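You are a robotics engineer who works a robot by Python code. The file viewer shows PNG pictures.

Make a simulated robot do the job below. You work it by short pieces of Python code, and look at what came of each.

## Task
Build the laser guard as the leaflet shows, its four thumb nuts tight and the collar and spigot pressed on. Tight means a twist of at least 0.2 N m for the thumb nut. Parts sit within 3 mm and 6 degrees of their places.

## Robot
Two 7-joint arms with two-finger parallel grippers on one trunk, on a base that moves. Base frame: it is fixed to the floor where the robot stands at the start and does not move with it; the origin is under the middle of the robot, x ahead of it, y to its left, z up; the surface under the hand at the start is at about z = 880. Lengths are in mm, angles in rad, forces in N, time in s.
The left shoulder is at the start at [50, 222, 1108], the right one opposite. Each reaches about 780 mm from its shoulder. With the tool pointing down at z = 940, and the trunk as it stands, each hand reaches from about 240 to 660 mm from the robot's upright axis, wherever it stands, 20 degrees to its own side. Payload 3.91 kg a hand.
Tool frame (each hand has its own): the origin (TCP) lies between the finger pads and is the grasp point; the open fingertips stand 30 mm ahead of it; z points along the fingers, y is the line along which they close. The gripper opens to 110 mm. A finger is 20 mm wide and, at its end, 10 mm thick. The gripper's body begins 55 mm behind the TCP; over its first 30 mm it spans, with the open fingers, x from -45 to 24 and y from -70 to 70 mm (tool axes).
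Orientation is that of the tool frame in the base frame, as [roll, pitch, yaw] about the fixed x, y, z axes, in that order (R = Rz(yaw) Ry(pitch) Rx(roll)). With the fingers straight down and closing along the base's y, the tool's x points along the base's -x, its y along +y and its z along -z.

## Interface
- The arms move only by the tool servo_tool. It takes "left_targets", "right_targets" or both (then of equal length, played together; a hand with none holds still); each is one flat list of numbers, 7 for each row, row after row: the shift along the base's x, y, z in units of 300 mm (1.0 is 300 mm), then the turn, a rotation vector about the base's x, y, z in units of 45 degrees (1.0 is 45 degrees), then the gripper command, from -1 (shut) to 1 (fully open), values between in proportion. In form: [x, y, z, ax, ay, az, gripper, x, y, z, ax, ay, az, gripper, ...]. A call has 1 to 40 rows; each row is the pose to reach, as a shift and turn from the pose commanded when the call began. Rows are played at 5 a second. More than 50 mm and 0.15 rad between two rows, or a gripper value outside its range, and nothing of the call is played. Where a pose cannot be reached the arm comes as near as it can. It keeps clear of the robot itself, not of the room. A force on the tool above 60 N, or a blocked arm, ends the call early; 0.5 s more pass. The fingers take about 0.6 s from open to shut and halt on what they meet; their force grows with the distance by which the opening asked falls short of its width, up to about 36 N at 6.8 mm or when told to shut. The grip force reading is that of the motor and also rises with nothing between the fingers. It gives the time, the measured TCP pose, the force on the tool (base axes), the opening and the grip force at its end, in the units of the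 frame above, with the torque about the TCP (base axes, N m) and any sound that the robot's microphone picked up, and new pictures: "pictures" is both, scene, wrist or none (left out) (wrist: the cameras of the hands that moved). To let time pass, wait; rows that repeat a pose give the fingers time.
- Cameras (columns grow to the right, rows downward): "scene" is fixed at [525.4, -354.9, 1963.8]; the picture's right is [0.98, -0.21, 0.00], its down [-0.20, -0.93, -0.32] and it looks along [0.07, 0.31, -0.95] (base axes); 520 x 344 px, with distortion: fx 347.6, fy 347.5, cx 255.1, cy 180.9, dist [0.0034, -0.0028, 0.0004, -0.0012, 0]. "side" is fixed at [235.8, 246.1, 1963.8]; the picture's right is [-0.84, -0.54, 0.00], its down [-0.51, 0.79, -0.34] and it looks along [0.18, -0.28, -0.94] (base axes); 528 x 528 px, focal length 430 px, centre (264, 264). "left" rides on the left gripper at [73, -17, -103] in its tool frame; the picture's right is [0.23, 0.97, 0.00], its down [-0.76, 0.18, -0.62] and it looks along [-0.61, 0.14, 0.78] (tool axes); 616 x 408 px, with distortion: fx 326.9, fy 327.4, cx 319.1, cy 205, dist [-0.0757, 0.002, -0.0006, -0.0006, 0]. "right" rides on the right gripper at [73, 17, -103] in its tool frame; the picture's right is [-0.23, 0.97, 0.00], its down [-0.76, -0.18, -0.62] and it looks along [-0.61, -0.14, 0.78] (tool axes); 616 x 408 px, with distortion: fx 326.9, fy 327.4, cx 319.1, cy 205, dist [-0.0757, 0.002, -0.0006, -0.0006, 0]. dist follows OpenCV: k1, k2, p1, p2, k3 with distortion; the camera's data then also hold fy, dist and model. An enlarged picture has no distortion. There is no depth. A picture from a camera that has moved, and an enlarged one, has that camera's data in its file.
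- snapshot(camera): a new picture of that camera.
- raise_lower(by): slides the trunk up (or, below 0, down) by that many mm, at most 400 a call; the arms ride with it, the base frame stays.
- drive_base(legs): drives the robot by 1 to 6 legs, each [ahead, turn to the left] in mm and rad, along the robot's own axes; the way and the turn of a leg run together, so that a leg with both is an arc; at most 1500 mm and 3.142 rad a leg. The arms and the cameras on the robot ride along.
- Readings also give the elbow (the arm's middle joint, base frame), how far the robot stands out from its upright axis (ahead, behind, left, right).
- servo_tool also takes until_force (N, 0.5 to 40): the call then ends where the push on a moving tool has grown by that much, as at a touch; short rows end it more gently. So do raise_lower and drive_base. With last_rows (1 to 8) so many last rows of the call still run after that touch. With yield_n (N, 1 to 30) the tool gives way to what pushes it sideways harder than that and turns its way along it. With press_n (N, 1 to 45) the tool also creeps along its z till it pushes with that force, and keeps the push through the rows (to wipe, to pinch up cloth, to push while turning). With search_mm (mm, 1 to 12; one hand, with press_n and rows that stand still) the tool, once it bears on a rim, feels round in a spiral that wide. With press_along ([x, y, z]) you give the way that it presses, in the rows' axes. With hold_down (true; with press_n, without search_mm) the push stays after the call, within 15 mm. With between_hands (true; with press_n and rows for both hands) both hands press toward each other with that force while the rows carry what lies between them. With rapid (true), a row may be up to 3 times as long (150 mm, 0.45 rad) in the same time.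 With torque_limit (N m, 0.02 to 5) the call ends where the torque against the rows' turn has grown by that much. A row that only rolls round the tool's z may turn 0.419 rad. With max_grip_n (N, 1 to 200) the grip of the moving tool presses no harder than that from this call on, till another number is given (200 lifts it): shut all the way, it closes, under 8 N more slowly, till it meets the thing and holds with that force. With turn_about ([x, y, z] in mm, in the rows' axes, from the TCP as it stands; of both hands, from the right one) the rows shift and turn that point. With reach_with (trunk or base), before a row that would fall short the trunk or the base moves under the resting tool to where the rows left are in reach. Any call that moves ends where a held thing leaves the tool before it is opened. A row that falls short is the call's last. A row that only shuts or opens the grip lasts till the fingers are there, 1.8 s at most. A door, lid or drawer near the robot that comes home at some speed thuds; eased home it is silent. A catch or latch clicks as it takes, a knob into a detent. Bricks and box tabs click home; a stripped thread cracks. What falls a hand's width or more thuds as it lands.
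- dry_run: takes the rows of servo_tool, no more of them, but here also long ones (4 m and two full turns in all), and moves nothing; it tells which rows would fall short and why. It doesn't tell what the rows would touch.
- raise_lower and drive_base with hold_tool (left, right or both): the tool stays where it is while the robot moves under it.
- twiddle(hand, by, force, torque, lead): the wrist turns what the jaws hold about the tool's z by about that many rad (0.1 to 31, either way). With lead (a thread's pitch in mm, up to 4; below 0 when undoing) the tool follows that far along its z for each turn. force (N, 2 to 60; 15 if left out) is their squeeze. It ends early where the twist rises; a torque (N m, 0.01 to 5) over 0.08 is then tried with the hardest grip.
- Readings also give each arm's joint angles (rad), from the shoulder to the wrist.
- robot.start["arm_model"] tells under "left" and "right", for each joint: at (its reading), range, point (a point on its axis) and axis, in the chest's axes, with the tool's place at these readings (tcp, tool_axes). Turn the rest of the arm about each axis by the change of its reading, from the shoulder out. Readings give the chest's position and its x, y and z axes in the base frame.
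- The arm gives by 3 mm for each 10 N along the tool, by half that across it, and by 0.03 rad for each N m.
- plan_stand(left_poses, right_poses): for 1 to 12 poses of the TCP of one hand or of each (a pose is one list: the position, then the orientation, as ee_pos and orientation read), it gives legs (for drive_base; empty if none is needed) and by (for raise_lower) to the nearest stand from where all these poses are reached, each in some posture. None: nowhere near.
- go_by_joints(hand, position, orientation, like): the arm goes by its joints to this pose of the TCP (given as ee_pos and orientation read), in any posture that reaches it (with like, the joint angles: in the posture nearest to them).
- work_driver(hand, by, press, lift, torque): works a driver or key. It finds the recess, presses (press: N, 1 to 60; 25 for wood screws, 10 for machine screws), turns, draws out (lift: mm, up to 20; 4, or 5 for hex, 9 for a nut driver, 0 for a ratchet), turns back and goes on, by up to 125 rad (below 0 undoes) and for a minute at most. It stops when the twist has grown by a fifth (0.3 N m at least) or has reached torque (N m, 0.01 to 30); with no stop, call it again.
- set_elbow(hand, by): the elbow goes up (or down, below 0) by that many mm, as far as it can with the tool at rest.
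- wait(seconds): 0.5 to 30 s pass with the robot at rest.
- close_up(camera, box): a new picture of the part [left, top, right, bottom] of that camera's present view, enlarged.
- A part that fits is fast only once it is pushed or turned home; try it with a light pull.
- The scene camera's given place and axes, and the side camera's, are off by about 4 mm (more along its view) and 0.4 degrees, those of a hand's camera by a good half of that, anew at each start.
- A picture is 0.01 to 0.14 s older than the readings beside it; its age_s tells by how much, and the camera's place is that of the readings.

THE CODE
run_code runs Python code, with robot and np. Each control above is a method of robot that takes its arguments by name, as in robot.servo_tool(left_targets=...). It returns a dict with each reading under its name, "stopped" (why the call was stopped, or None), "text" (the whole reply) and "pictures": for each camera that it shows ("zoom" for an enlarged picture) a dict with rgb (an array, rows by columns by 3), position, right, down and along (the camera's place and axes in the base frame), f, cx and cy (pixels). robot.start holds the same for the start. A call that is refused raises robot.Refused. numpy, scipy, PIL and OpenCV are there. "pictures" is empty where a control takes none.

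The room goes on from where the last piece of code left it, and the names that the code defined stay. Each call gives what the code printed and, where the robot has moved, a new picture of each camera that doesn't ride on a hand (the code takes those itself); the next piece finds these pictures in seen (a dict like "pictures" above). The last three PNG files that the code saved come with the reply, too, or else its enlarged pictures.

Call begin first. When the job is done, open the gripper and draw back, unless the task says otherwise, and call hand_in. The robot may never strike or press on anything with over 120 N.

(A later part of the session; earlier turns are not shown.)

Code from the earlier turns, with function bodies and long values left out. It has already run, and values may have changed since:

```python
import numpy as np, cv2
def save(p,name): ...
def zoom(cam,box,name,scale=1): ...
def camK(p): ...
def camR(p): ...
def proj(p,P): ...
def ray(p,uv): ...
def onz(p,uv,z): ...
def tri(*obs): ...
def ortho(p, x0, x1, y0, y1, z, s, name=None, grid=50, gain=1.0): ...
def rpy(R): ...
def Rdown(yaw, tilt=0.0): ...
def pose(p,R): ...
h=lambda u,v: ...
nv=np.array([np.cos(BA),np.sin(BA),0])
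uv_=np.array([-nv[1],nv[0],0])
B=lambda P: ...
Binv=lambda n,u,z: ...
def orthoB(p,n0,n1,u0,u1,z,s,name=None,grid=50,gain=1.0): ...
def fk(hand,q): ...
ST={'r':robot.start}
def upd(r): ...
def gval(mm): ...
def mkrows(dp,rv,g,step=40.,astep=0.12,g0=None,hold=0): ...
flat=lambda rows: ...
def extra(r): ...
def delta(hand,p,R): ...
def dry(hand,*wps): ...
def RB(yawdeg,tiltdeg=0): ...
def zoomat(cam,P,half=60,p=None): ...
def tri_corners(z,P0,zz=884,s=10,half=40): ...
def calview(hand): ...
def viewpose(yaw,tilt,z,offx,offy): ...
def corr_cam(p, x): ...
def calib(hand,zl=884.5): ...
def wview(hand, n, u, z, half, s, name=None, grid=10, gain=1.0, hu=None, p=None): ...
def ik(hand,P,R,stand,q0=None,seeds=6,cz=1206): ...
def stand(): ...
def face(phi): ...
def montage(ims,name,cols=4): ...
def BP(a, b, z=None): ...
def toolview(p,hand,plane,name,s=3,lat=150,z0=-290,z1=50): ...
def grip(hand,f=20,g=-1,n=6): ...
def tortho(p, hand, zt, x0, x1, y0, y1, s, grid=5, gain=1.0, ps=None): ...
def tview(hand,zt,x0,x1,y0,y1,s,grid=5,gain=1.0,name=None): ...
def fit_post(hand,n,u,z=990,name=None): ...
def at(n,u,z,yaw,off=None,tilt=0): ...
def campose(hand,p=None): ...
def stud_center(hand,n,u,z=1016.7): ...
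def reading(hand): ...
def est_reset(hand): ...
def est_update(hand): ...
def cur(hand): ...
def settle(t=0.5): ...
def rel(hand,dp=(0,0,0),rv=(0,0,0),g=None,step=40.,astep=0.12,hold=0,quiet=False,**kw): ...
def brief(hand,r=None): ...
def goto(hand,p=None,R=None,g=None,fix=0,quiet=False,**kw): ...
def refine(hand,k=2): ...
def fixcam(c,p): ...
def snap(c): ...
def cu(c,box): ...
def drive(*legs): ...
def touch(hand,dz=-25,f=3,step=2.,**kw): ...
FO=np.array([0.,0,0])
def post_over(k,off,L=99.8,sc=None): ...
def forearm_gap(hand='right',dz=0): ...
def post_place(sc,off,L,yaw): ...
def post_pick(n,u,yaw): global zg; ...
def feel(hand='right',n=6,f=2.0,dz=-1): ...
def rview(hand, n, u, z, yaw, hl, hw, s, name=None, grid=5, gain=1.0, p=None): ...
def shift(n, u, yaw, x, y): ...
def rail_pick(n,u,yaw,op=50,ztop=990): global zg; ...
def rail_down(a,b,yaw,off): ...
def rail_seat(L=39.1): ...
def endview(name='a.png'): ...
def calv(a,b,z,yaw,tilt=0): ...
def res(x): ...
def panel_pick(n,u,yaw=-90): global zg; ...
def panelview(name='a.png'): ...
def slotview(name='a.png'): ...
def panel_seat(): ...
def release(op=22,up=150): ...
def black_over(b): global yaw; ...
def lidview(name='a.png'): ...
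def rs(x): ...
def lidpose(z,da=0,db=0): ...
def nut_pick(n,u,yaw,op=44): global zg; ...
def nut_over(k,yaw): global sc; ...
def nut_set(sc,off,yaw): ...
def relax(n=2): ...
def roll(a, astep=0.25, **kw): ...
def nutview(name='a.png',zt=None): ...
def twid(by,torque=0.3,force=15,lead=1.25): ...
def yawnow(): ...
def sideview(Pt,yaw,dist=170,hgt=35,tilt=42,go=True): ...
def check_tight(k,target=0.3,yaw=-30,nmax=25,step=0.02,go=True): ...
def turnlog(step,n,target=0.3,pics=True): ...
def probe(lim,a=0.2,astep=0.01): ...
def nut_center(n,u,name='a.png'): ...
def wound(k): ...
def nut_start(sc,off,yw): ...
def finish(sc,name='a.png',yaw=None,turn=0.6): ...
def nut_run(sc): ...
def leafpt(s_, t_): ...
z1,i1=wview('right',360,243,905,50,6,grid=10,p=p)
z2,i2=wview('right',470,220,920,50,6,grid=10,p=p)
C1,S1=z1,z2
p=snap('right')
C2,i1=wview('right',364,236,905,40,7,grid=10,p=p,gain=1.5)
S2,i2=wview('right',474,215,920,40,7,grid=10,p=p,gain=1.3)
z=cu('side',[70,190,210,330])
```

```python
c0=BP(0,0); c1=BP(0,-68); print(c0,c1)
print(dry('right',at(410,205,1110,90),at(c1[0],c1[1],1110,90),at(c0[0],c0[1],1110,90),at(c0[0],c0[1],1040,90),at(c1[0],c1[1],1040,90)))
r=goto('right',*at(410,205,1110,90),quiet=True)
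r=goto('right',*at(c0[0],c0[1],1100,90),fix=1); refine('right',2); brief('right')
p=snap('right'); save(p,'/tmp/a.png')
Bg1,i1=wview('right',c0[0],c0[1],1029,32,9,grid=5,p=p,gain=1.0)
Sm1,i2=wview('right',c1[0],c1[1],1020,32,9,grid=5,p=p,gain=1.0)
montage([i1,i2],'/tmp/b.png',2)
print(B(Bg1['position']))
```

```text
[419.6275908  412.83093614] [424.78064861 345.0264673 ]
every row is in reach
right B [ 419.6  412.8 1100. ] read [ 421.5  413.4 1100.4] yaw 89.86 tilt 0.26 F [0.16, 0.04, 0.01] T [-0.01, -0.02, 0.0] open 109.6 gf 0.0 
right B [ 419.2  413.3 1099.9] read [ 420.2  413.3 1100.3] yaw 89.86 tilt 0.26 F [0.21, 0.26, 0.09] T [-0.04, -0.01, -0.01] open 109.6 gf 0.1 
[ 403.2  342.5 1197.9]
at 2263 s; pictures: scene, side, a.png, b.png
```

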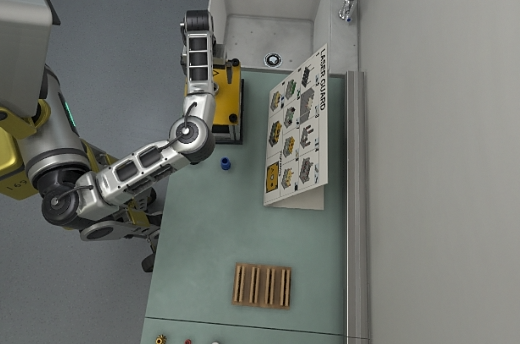

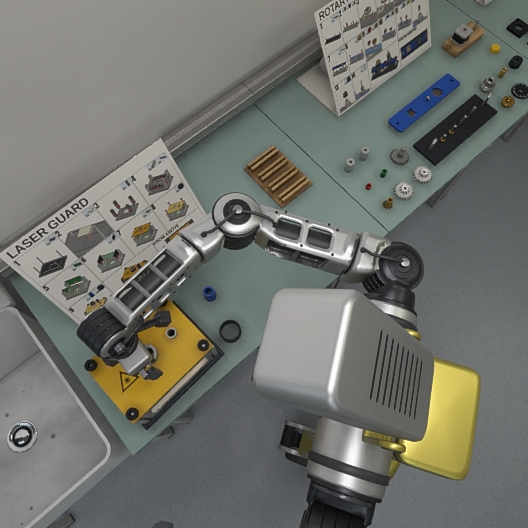

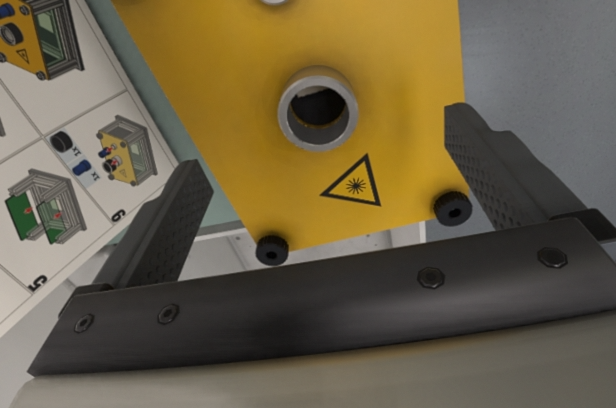

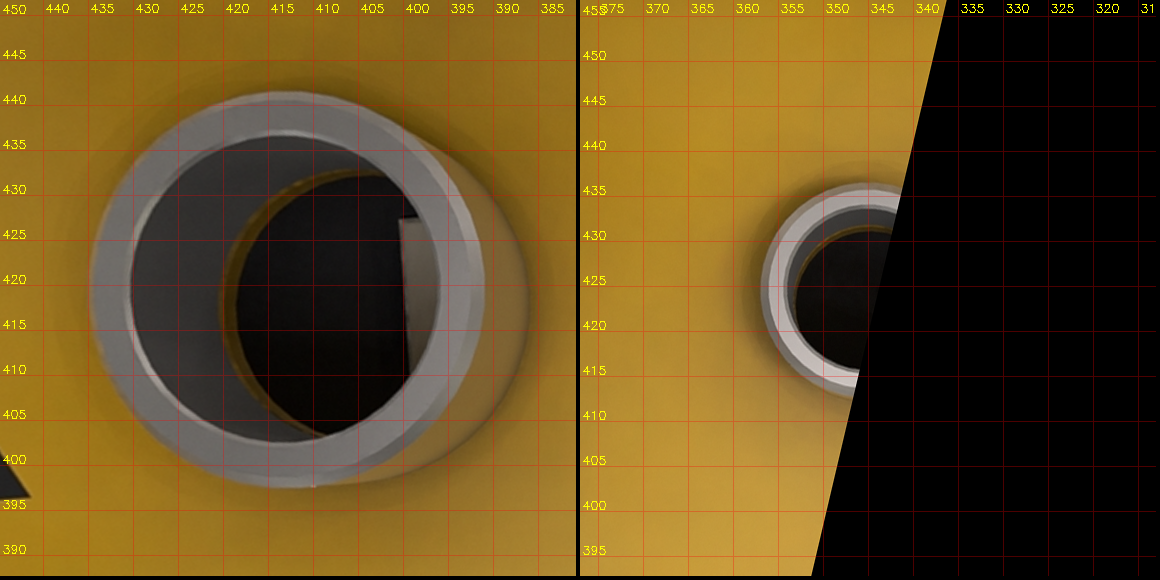

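```python
r=goto('right',*at(c1[0],c1[1],1100,90),fix=1); refine('right',2); brief('right')
p=snap('right')
Bg2,i1=wview('right',c0[0],c0[1],1029,32,9,grid=5,p=p,gain=1.0)
Sm2,i2=wview('right',c1[0],c1[1],1020,20,14.4,grid=5,p=p,gain=1.0)
print(B(Bg2['position']))
r=goto('right',*at(c1[0],c1[1]+10,1100,0),fix=1); refine('right',2); brief('right')
p=snap('right'); save(p,'/tmp/a.png')
Bg3,i3=wview('right',c0[0],c0[1],1029,32,9,grid=5,p=p,gain=1.0)
Sm3,i4=wview('right',c1[0],c1[1],1020,20,14.4,grid=5,p=p,gain=1.0)
print(B(Bg3['position']))
montage([i1,i2,i3,i4],'/tmp/b.png',2)
```

```text
right B [ 424.8  345.  1100. ] read [ 425.9  344.  1100.7] yaw 90.26 tilt 0.27 F [-0.11, 0.21, -0.16] T [0.0, 0.03, 0.02] open 109.6 gf 0.0 
right B [ 424.9  345.1 1100.3] read [ 424.9  344.4 1100.5] yaw 90.26 tilt 0.27 F [-0.29, -0.03, 0.09] T [0.02, 0.0, -0.02] open 109.6 gf 0.1 
[ 408.4  274.1 1198.1]
right B [ 424.8  355.  1100. ] read [ 425.3  354.  1099.2] yaw -0.11 tilt 0.40 F [-0.04, -0.33, -0.27] T [0.01, -0.01, 0.02] open 109.6 gf 0.1 
right B [ 424.7  354.8 1099.8] read [ 424.9  353.9 1101. ] yaw -0.28 tilt 0.18 F [0.14, 0.08, 0.01] T [-0.01, -0.03, -0.01] open 109.6 gf 0.0 
[ 354.2  371.5 1198. ]
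at 2278 s; pictures: scene, side, a.png, b.png
```

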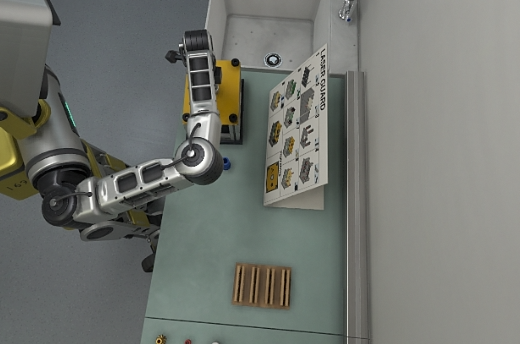

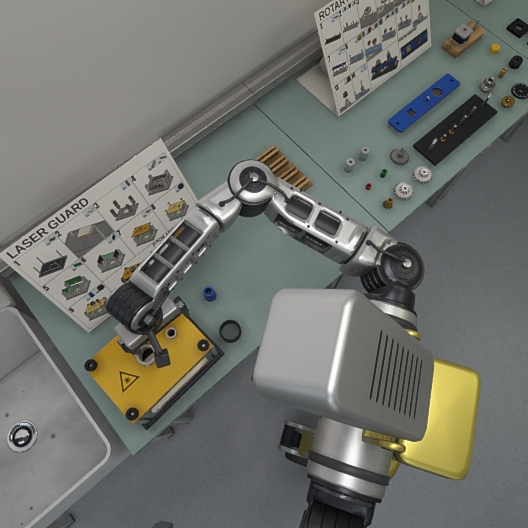

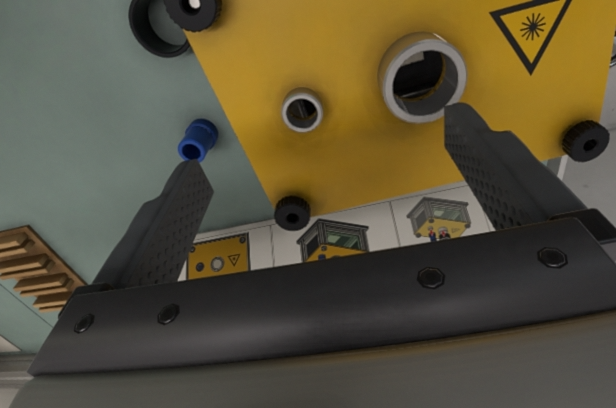

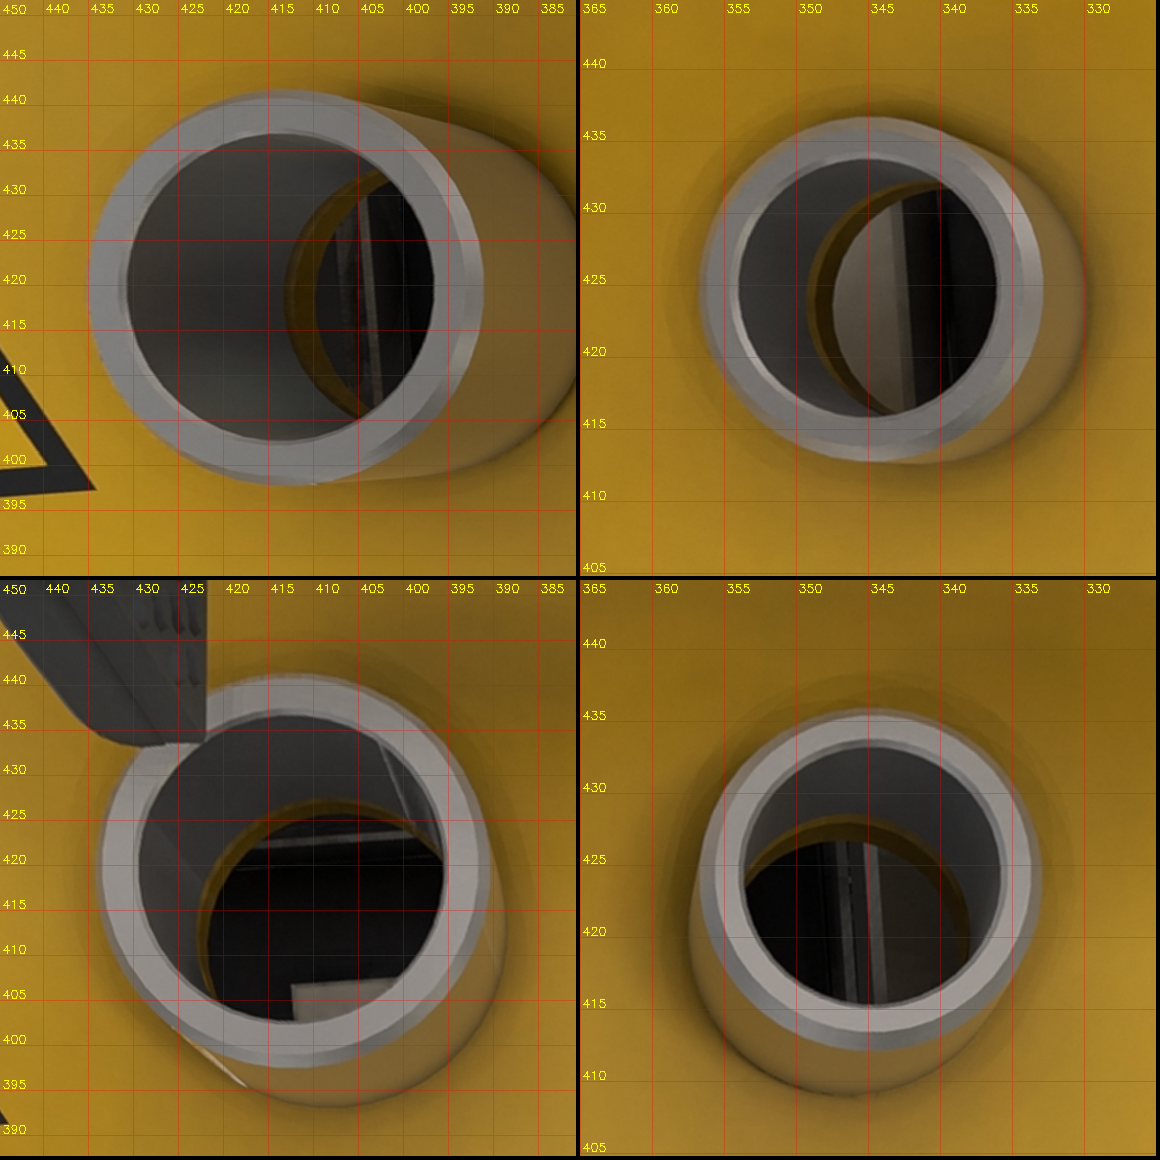

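```python
r=goto('right',*at(366.3,236,1100,90),g=gval(76))
r=goto('right',*at(366.3,236,1000,90),step=20)
r=rel('right',(0,0,-45),step=5,until_force=4); settle()
r=goto('right',*at(366.3,236,955,90),fix=1); refine('right',1); brief('right')
P,R=cur('right')
p=snap('right'); save(p,'/tmp/a.png')
C3,i1=wview('right',366,236,907,45,7,grid=5,p=p,gain=1.5)
_,i2=tview('right',P[2]-907,-45,45,-45,45,7,gain=1.5)
montage([i1,i2],'/tmp/b.png',2)
z=zoomat('side',Binv(366,270,1000),50); save(z,'/tmp/c.png')
print(B(C3['position']))
```

```text
right B [ 366.3  236.4 1101.4] read [ 367.   237.  1101.7] yaw 90.32 tilt 0.39 F [-0.22, 0.04, -0.07] T [-0.03, -0.02, 0.01] open 75.5 gf 0.1 
right B [366.2 236.8 999.3] read [366.6 237.4 998.5] yaw 89.69 tilt 0.31 F [0.11, 0.09, -0.42] T [-0.01, 0.0, 0.04] open 75.5 gf 0.1 
right B [366.2 236.8 954.3] read [366.8 235.1 952.9] yaw 89.92 tilt 0.21 F [-0.8, -0.1, 0.0] T [0.02, 0.01, 0.0] open 75.5 gf 0.1 
right B [366.3 236.  955. ] read [367.  235.3 953.7] yaw 89.92 tilt 0.11 F [0.03, 0.15, -0.02] T [0.02, -0.02, 0.01] open 75.5 gf 0.1 
right B [366.5 235.9 955. ] read [367.9 235.6 954.8] yaw 90.03 tilt 0.15 F [-0.23, 0.05, -0.16] T [0.02, 0.04, 0.02] open 75.5 gf 0.1 
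[ 349.9  165.  1052.9]
at 2291 s; pictures: scene, side, a.png, b.png, c.png
```

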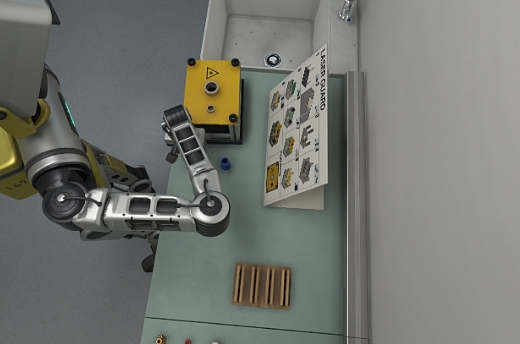

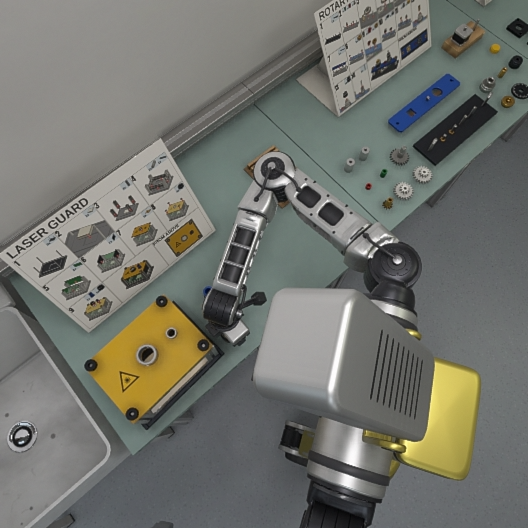

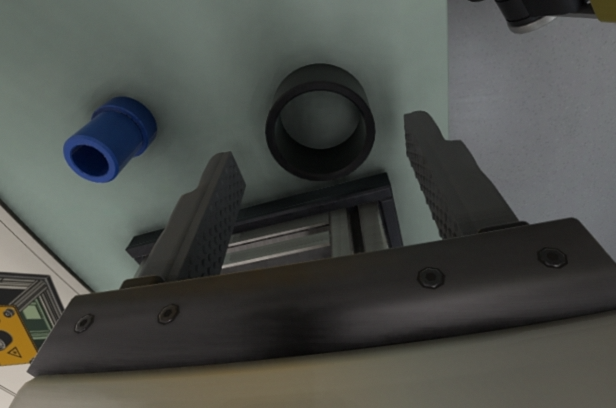

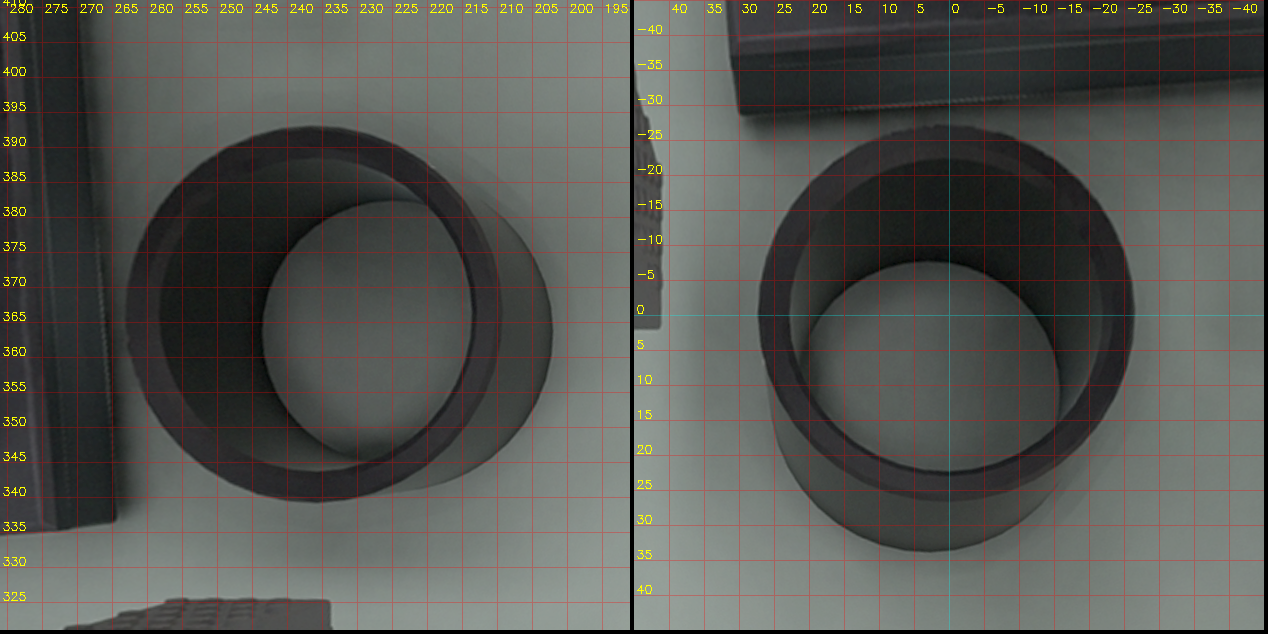

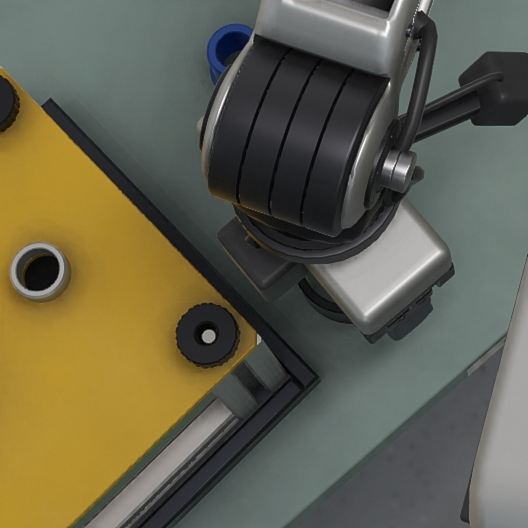

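```python
r=rel('right',(0,0,-37),step=4,until_force=4); settle(); brief('right')
if not r['bad']:
    r=goto('right',*at(366.2,236.1,918,90),fix=1); refine('right',1)
    grip('right',15)
    p=snap('right'); save(p,'/tmp/a.png')
    P,R=cur('right'); print(P[2])
    _,i2=tview('right',P[2]-907,-45,45,-45,45,7,gain=1.5,name='/tmp/b.png')
```

```text
right B [366.5 235.9 918. ] read [366.3 235.  916.9] yaw 90.03 tilt 0.15 F [-0.2, 0.5, 0.4] T [0.0, 0.0, 0.01] open 75.5 gf 0.1 
right B [366.5 235.8 917.8] read [366.2 235.  917.1] yaw 90.03 tilt 0.15 F [0.04, -0.1, -0.05] T [0.02, 0.0, 0.01] open 75.5 gf 0.0 
right B [366.2 236.1 918. ] read [366.3 235.  917.2] yaw 89.97 tilt 0.07 F [0.16, 0.16, -0.05] T [0.02, -0.03, -0.03] open 75.5 gf 0.0 
right B [366.3 236.1 917.9] read [367.2 236.2 918.8] yaw 89.86 tilt 0.21 F [0.28, 0.04, 0.2] T [-0.01, 0.04, -0.03] open 53.0 gf 14.0 
917.8664987488286
at 2301 s; pictures: scene, side, a.png, b.png
```

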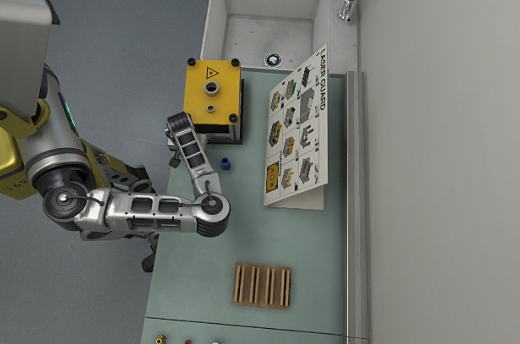

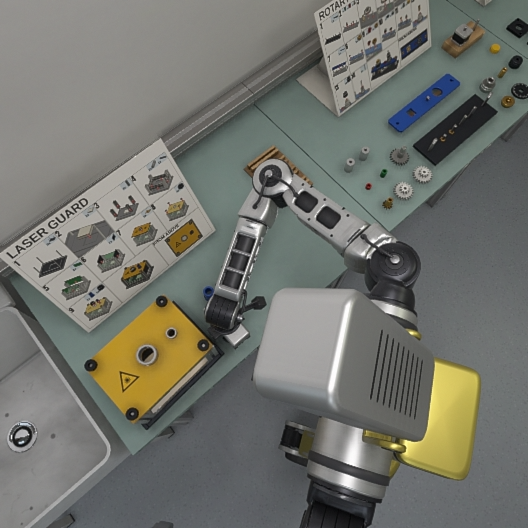

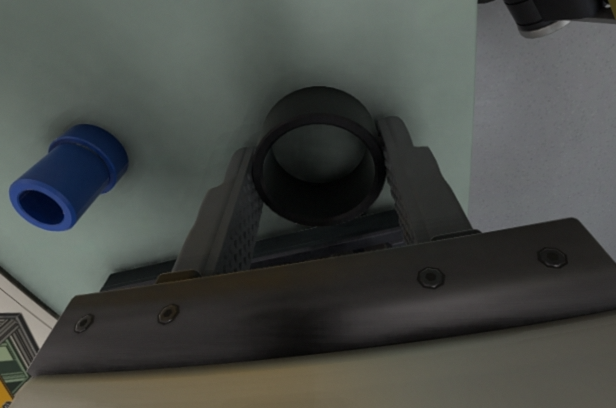

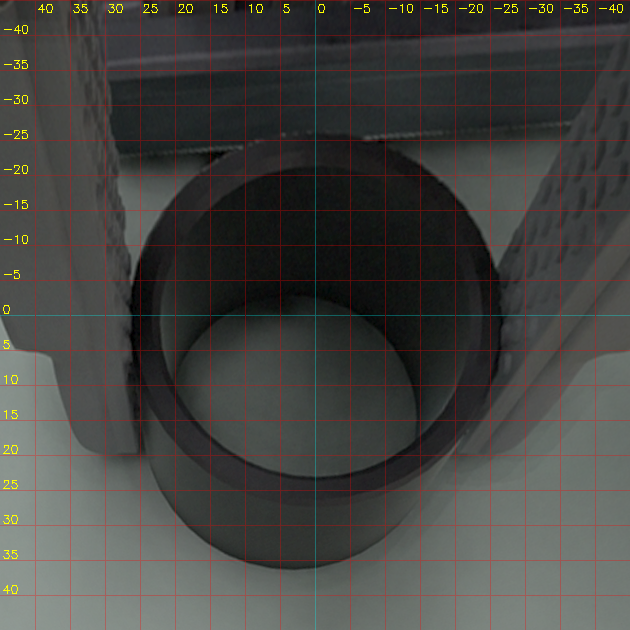

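```python
grip('right',200,n=3)
r=rel('right',(0,0,30),step=6); 
r=goto('right',*at(366.2,232,1100,90),step=25)
_,i0=tview('right',11.5,-45,45,-45,45,7,gain=1.5)
r=goto('right',*at(419.6,412.8,1100,90),step=25)
r=goto('right',*at(419.6,412.8,1076,90),step=8,fix=1); refine('right',2); brief('right')
P,R=cur('right')
p=snap('right'); save(p,'/tmp/a.png')
_,i1=tview('right',11.5,-45,45,-45,45,7,gain=1.5)
_,i2=tview('right',P[2]-1029,-45,45,-45,45,7,gain=1.3)
montage([i0,i1,i2],'/tmp/b.png',3)
```

```text
right B [366.3 236.1 917.9] read [367.2 236.2 918.8] yaw 89.86 tilt 0.21 F [0.19, -0.07, 0.27] T [-0.04, 0.03, -0.04] open 52.4 gf 35.2 
right B [366.3 236.1 947.9] read [366.7 234.5 948.2] yaw 89.86 tilt 0.21 F [0.9, -0.7, -0.3] T [0.02, -0.03, -0.03] open 52.4 gf 34.3 
right B [ 366.2  231.7 1100.4] read [ 367.1  231.1 1100.2] yaw 90.43 tilt 0.27 F [0.07, -0.22, -0.29] T [0.0, -0.02, -0.02] open 52.4 gf 34.3 
right B [ 419.9  412.4 1100.2] read [ 420.8  412.6 1099.5] yaw 89.97 tilt 0.27 F [-0.11, -0.35, -0.38] T [-0.01, 0.03, -0.04] open 52.4 gf 34.2 
right B [ 419.6  412.8 1076. ] read [ 420.5  412.9 1076.4] yaw 90.09 tilt 0.57 F [0.19, -0.04, -0.32] T [0.01, 0.01, 0.01] open 52.4 gf 34.7 
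right B [ 419.8  413.5 1075.9] read [ 420.2  413.8 1075.7] yaw 90.03 tilt 0.57 F [0.18, 0.17, -0.51] T [0.01, -0.01, 0.0] open 52.4 gf 34.8
at 2316 s; pictures: scene, side, a.png, b.png
```

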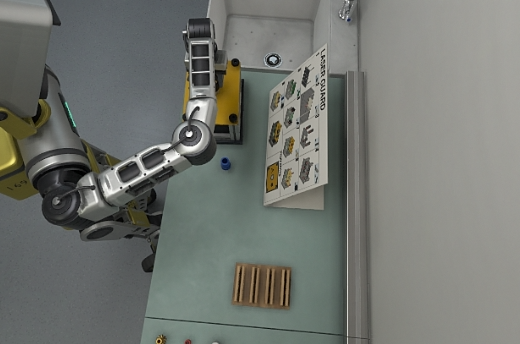

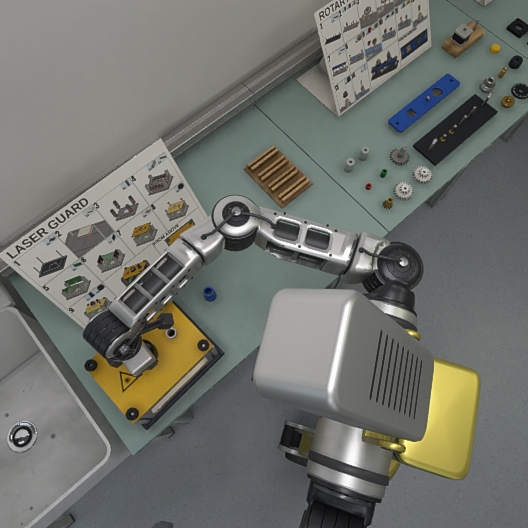

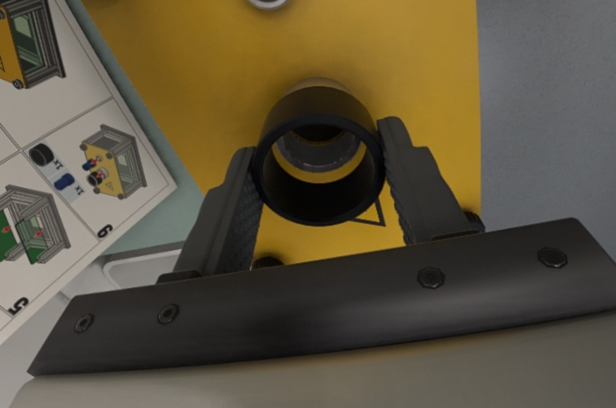

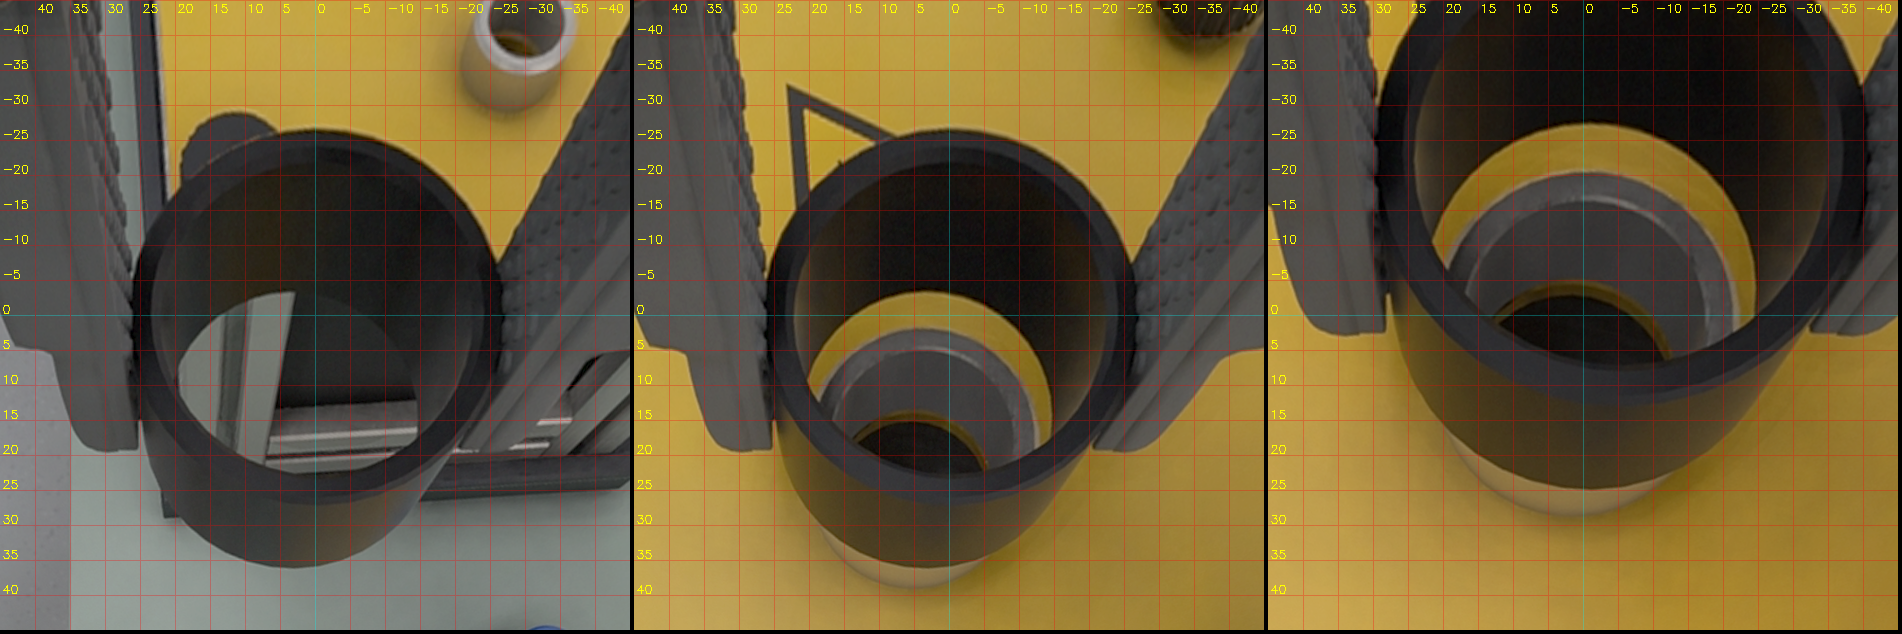

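```python
r=goto('right',*at(419.6,413.0,1071,90),fix=2); refine('right',1); brief('right')
P,R=cur('right'); print((R.T@np.array([0,0,-1.])).round(4), B(P+R@np.array([0,0,38.])))
zz,i1=tview('right',38,-40,40,-40,40,8,gain=1.5)
i2=tortho(zz,'right',P[2]-1029,-40,40,-40,40,8,5,1.5)
def circ(im,x0,y1,s,cx,cy,r,col):
    cv2.circle(im,(int(round((y1-cy)*s*16)),int(round((cx-x0)*s*16))),int(r*s*16),col,1,cv2.LINE_AA,4)
i1=np.ascontiguousarray(i1); i2=np.ascontiguousarray(i2)
for r_ in (22.2,26.8): circ(i1,-40,40,8,0,0,r_,(0,255,0))
for r_ in (17.2,22): circ(i2,-40,40,8,0,0,r_,(0,255,0))
montage([i1,i2],'/tmp/b.png',2)
```

```text
right B [ 419.6  413.  1071. ] read [ 419.9  412.4 1069.8] yaw 89.97 tilt 0.23 F [0.3, -0.04, -0.25] T [-0.01, -0.01, 0.01] open 52.4 gf 34.2 
right B [ 419.5  413.  1071. ] read [ 419.   413.  1069.8] yaw 89.97 tilt 0.23 F [0.04, 0.24, -0.57] T [-0.02, -0.01, -0.06] open 52.4 gf 34.8 
[-4.e-03  6.e-04  1.e+00] [ 419.5  412.8 1033. ]
at 2322 s; pictures: scene, side, b.png
```

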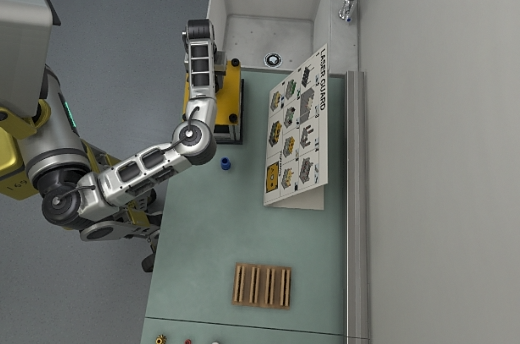

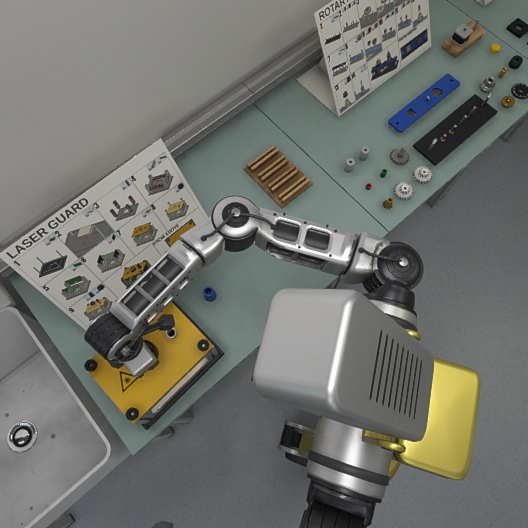

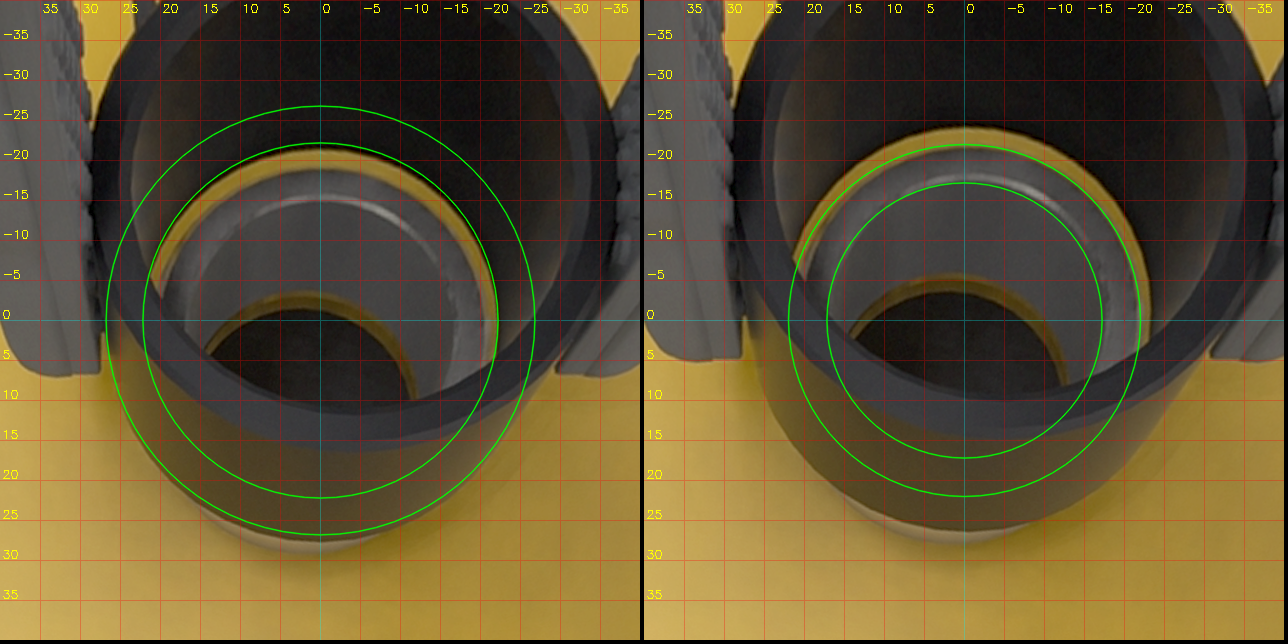

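```python
rel('right',0.4*uv_,quiet=True,hold=1); settle()
def FB():
    F=np.array(ST['r']['right_mean force']); return np.array([F@nv,F@uv_,F[2]]).round(1)
def creep(n,dz,fmax,lat=5):
    for i in range(n):
        r=rel('right',(0,0,dz),quiet=True,hold=2); settle()
        F=FB(); print(B(cur('right')[0]),'read',round(reading('right')[0][2],1),'F',F, 'open',ST['r'].get('right_opening'))
        if F[2]>fmax or np.hypot(F[0],F[1])>lat or r['bad']: break
creep(14,-1.5,6)
print(ST['r']['text'])
```

```text
[ 419.5  413.4 1069.5] read 1069.0 F [-0.  -0.  -0.4] open 52.4
[ 419.5  413.4 1068. ] read 1067.2 F [ 0.1 -0.1 -0.4] open 52.4
[ 419.5  413.4 1066.5] read 1067.7 F [-0.4 -0.  -0.2] open 52.4
[ 419.5  413.4 1065. ] read 1065.6 F [-0.1 -0.2 -0. ] open 52.4
[ 419.5  413.4 1063.5] read 1061.8 F [-0.1  0.2 -0.2] open 52.4
[ 419.5  413.4 1062. ] read 1062.4 F [ 0.3 -0.1 -0.1] open 52.4
[ 419.5  413.4 1060.5] read 1060.3 F [ 0.1  0.  -0.3] open 52.4
[ 419.5  413.4 1059. ] read 1060.0 F [-0.2 -0.2 -0.2] open 52.4
[ 419.5  413.4 1057.5] read 1057.2 F [-0.  -0.1 -0. ] open 52.4
[ 419.5  413.4 1056. ] read 1056.3 F [ 0.2  0.1 -0.1] open 52.4
[ 419.5  413.4 1054.5] read 1054.7 F [-0.6 -0.1 -0.2] open 52.4
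[ 419.5  413.4 1053. ] read 1052.7 F [-0.1  0.  -0.4] open 52.4
[ 419.5  413.4 1051.5] read 1051.8 F [ 0.4 -0.2 -0.4] open 52.4
[ 419.5  413.4 1050. ] read 1049.5 F [-0.2  0.1 -0.7] open 52.4
clock: 2339.3
left_ee_pos: [254.6, 500.1, 1290.8]
left_orientation: [-3.128, 0.018, -2.746]
left_ft_force: [-0.2, 0.5, 0.5]
left_mean force: [-0.13, -0.38, 0.11]
left_ft_torque: [0.0, 0.0, -0.02]
left_opening: 110.2
left_gripper_force: 0.1
left_joint angles: [2.948, 1.19, -2.196, 1.946, -0.887, 2.018, -2.248]
left_elbow: [21.1, 605.7, 1341.9]
right_ee_pos: [520.7, 275.0, 1049.5]
right_orientation: [-3.141, -0.004, -1.861]
right_ft_force: [-0.3, -0.3, -0.4]
right_mean force: [-0.12, 0.14, -0.74]
right_ft_torque: [0.0, 0.02, 0.02]
right_opening: 52.4
right_gripper_force: 34.4
right_joint angles: [1.63, 0.049, -1.585, 1.223, -1.511, 1.583, -2.979]
right_elbow: [464.8, -6.4, 1234.7]
trunk travel left (down, up): [-460.0, 23.0]
robot x, y, heading: [71.2, 111.7, 0.268]
stands out: [538.0, 293.0, 562.0, 293.0]
chest position: [70.8, 109.8, 1220.0]
chest axes: [[0.964, 0.266, 0.0], [-0.266, 0.964, 0.0], [0.0, 0.0, 1.0]]
stops so far: 1
at 2339 s; pictures: scene, side
```

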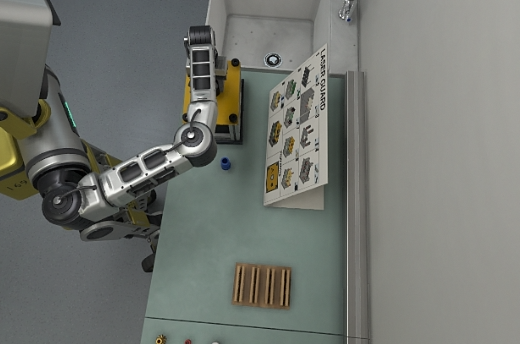

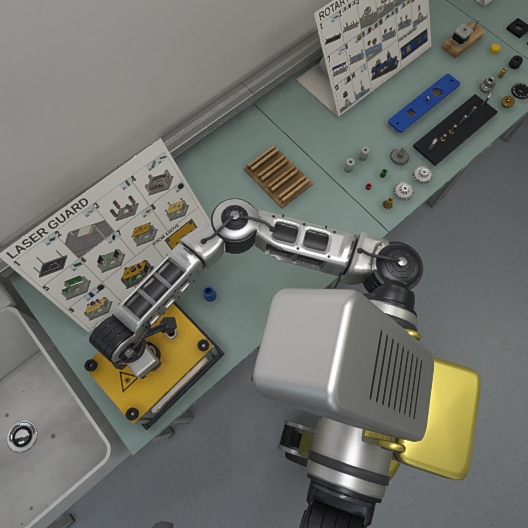

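```python
def creep(n,dz,fmax,lat=5,fmin=-99):
    for i in range(n):
        r=rel('right',(0,0,dz),quiet=True,hold=2); t=r['text']; settle()
        snd=[l for l in (t+'\n'+ST['r']['text']).split('\n') if 'sound' in l.lower() or 'click' in l.lower() or 'heard' in l.lower()]
        F=FB(); print(B(cur('right')[0]),'read',round(reading('right')[0][2],1),'F',F, 'open',ST['r'].get('right_opening'),snd)
        if F[2]>fmax or F[2]<fmin or np.hypot(F[0],F[1])>lat or r['bad']: break
creep(12,-1.0,20,8)
P,R=cur('right')
zz,i1=tview('right',12,-40,45,-40,40,8,gain=1.5,name='/tmp/b.png')
```

```text
>> heard: snap
[ 419.5  413.4 1049. ] read 1049.8 F [ 0.5 -1.4  0.8] open 52.4 ['heard: snap']
[ 419.5  413.4 1048. ] read 1049.8 F [ 0.5 -3.2  2.4] open 52.4 []
[ 419.5  413.4 1047. ] read 1049.8 F [ 0.6 -3.3  4.2] open 52.4 []
[ 419.5  413.4 1046. ] read 1049.8 F [ 0.3 -1.   6.3] open 52.4 []
[ 419.5  413.4 1045. ] read 1049.8 F [ 0.8 -1.   7.6] open 52.4 []
[ 419.5  413.4 1044. ] read 1049.8 F [ 1.3 -1.1  9.4] open 52.4 []
[ 419.5  413.4 1043. ] read 1049.8 F [ 0.9 -1.2 11.4] open 52.4 []
[ 419.5  413.4 1042. ] read 1049.8 F [ 1.4 -1.7 13.1] open 52.4 []
[ 419.5  413.4 1041. ] read 1049.8 F [ 1.5 -1.9 15.3] open 52.4 []
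[ 419.5  413.4 1040. ] read 1049.8 F [ 1.9 -1.9 16.9] open 52.4 []
[ 419.5  413.4 1039. ] read 1049.8 F [ 1.8 -4.4 21.1] open 52.4 []
at 2353 s; pictures: scene, side, b.png
```

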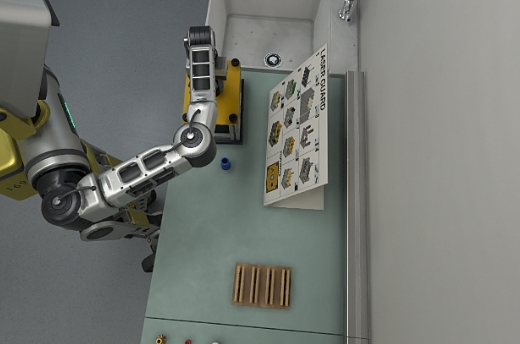

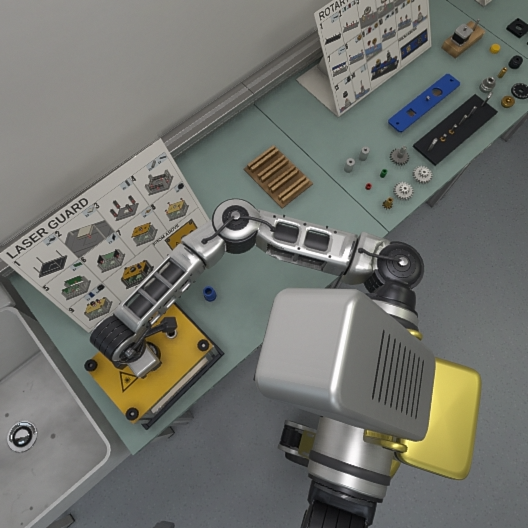

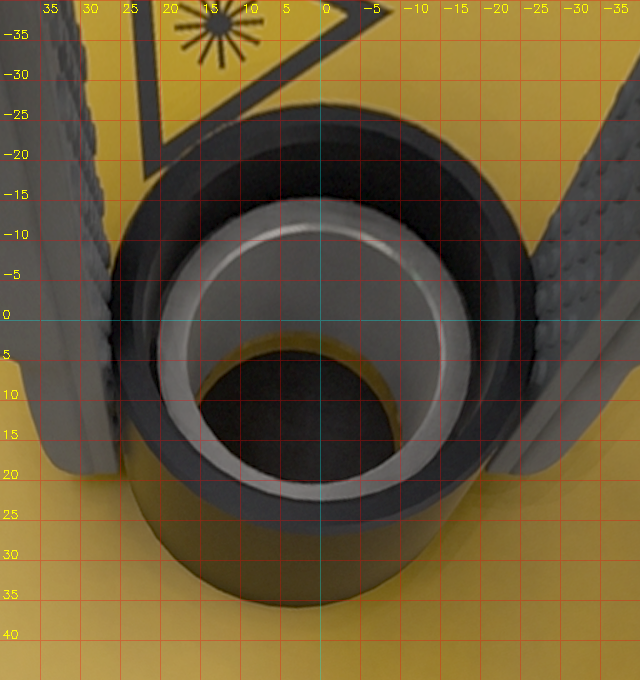

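```python
creep(4,2.0,99,8,fmin=0.5)
creep(8,1.0,99,8,fmin=-5)
```

```text
[ 419.5  412.3 1049.7] read 1049.8 F [ 1.5 -1.5 16.8] open 52.4 []
[ 419.5  412.2 1050.7] read 1049.8 F [ 1.1 -1.4 12.8] open 52.4 []
[ 419.5  412.2 1051.7] read 1049.8 F [ 0.7 -1.4  7.3] open 52.4 []
[ 419.5  412.2 1049.8] read 1049.8 F [ 0.6 -1.3  5.7] open 52.4 []
[ 419.5  412.2 1050.8] read 1049.8 F [ 1.1 -1.1  4.1] open 52.4 []
[ 419.5  412.2 1051.8] read 1049.8 F [ 0.3 -0.6  0. ] open 52.4 []
[ 419.5  412.2 1052.8] read 1049.8 F [-0.4 -0.5 -3.1] open 52.4 []
[ 419.5  412.2 1053.8] read 1049.8 F [-1.3 -1.  -6.2] open 52.4 []
at 2362 s; pictures: scene, side
```

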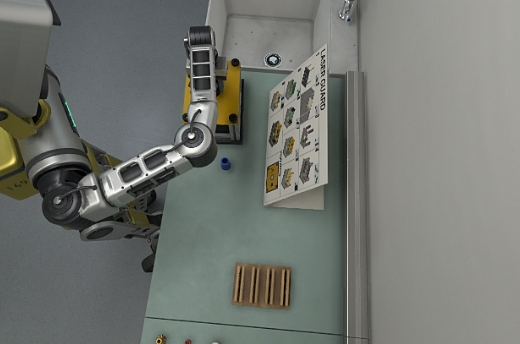

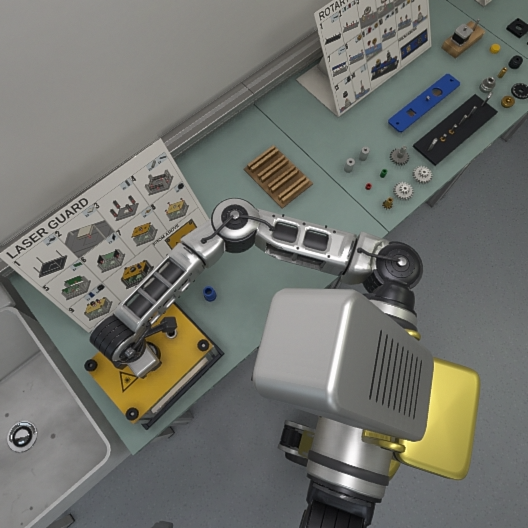

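```python
rel('right',(0,0,-2),quiet=True,hold=2); settle(); print(FB())
rel('right',g=gval(76),hold=4,quiet=True); settle(); est_reset('right'); brief('right')
rel('right',(0,0,45),step=10,quiet=True); settle(); brief('right')
# view from -u side, vertical tool; fingertips stay above everything
r=goto('right',*at(419.6,335,1085,90),g=1,fix=1); refine('right',1)
p=snap('right'); save(p,'/tmp/a.png')
Z1=zoomat('right',Binv(419.6,412.8,1020),60,p); save(Z1,'/tmp/b.png'); print(B(Z1['position']))
```

```text
[-0.1 -1.  -0.1]
right B [ 420.8  412.6 1049.8] read [ 420.8  412.6 1049.8] yaw 89.69 tilt 0.16 F [0.15, -0.05, -0.12] T [0.0, -0.01, 0.0] open 75.5 gf 0.0 
right B [ 419.1  413.3 1094.7] read [ 419.3  413.  1094.3] yaw 89.69 tilt 0.16 F [0.32, 0.43, 0.11] T [0.03, 0.0, 0.02] open 75.5 gf 0.0 
right B [ 419.6  335.  1085. ] read [ 418.6  334.9 1083.5] yaw 90.03 tilt 0.11 F [0.33, -0.22, 0.36] T [0.03, 0.0, -0.02] open 109.8 gf 0.0 
[ 404.2  264.  1183.1]
at 2372 s; pictures: scene, side, a.png, b.png
```

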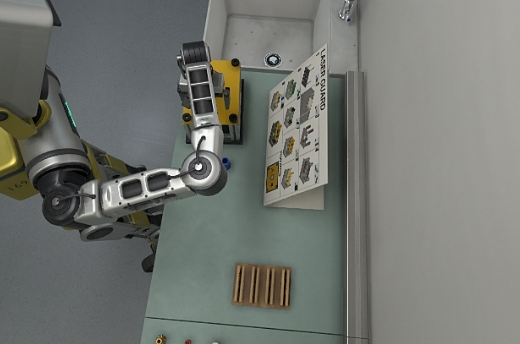

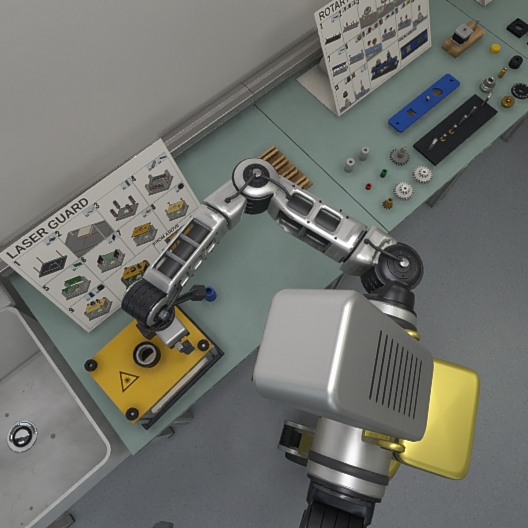

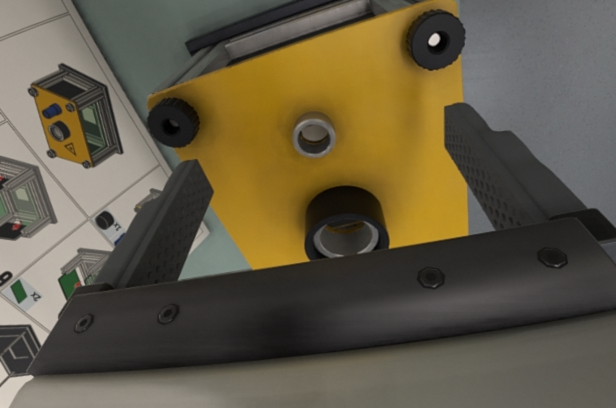

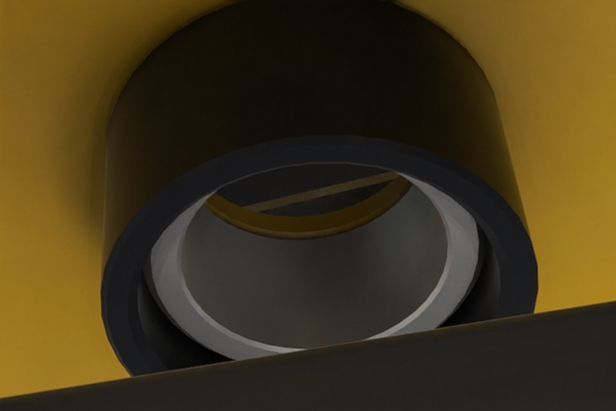

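```python
print(dry('right',at(475.8,215.7,1085,80),at(475.8,215.7,926,80),at(475.8,215.7,1100,80),at(424.5,344.8,1100,80),at(424.5,344.8,1050,80)))
r=goto('right',*at(475.8,215.7,1085,80),g=gval(56))
r=goto('right',*at(475.8,215.7,1000,80),step=20,quiet=True)
r=rel('right',(0,0,-35),step=5,until_force=4,quiet=True); settle()
r=goto('right',*at(475.8,215.7,965,80),fix=1); refine('right',1); brief('right')
P,R=cur('right')
zz,i1=tview('right',P[2]-920,-25,35,-25,25,10,gain=1.3)
i2=tortho(zz,'right',P[2]-893,-25,35,-25,25,10,5,1.3)
i3=tortho(zz,'right',P[2]-880,-25,35,-25,25,10,5,1.3)
montage([i1,i2,i3],'/tmp/b.png',3)
```

```text
every row is in reach
right B [ 475.8  215.6 1084.9] read [ 477.   214.6 1085.5] yaw 80.12 tilt 0.19 F [-0.06, 0.31, -0.09] T [0.02, 0.04, 0.0] open 55.7 gf 0.0 
right B [475.8 215.7 965. ] read [476.6 216.7 964.9] yaw 80.17 tilt 0.18 F [0.35, -0.1, 0.04] T [0.04, -0.03, 0.01] open 55.7 gf 0.1 
right B [476.  215.9 964.7] read [477.1 215.6 963.5] yaw 80.17 tilt 0.18 F [-0.01, -0.02, -0.05] T [-0.02, 0.04, 0.02] open 55.7 gf 0.1
at 2382 s; pictures: scene, side, b.png
```

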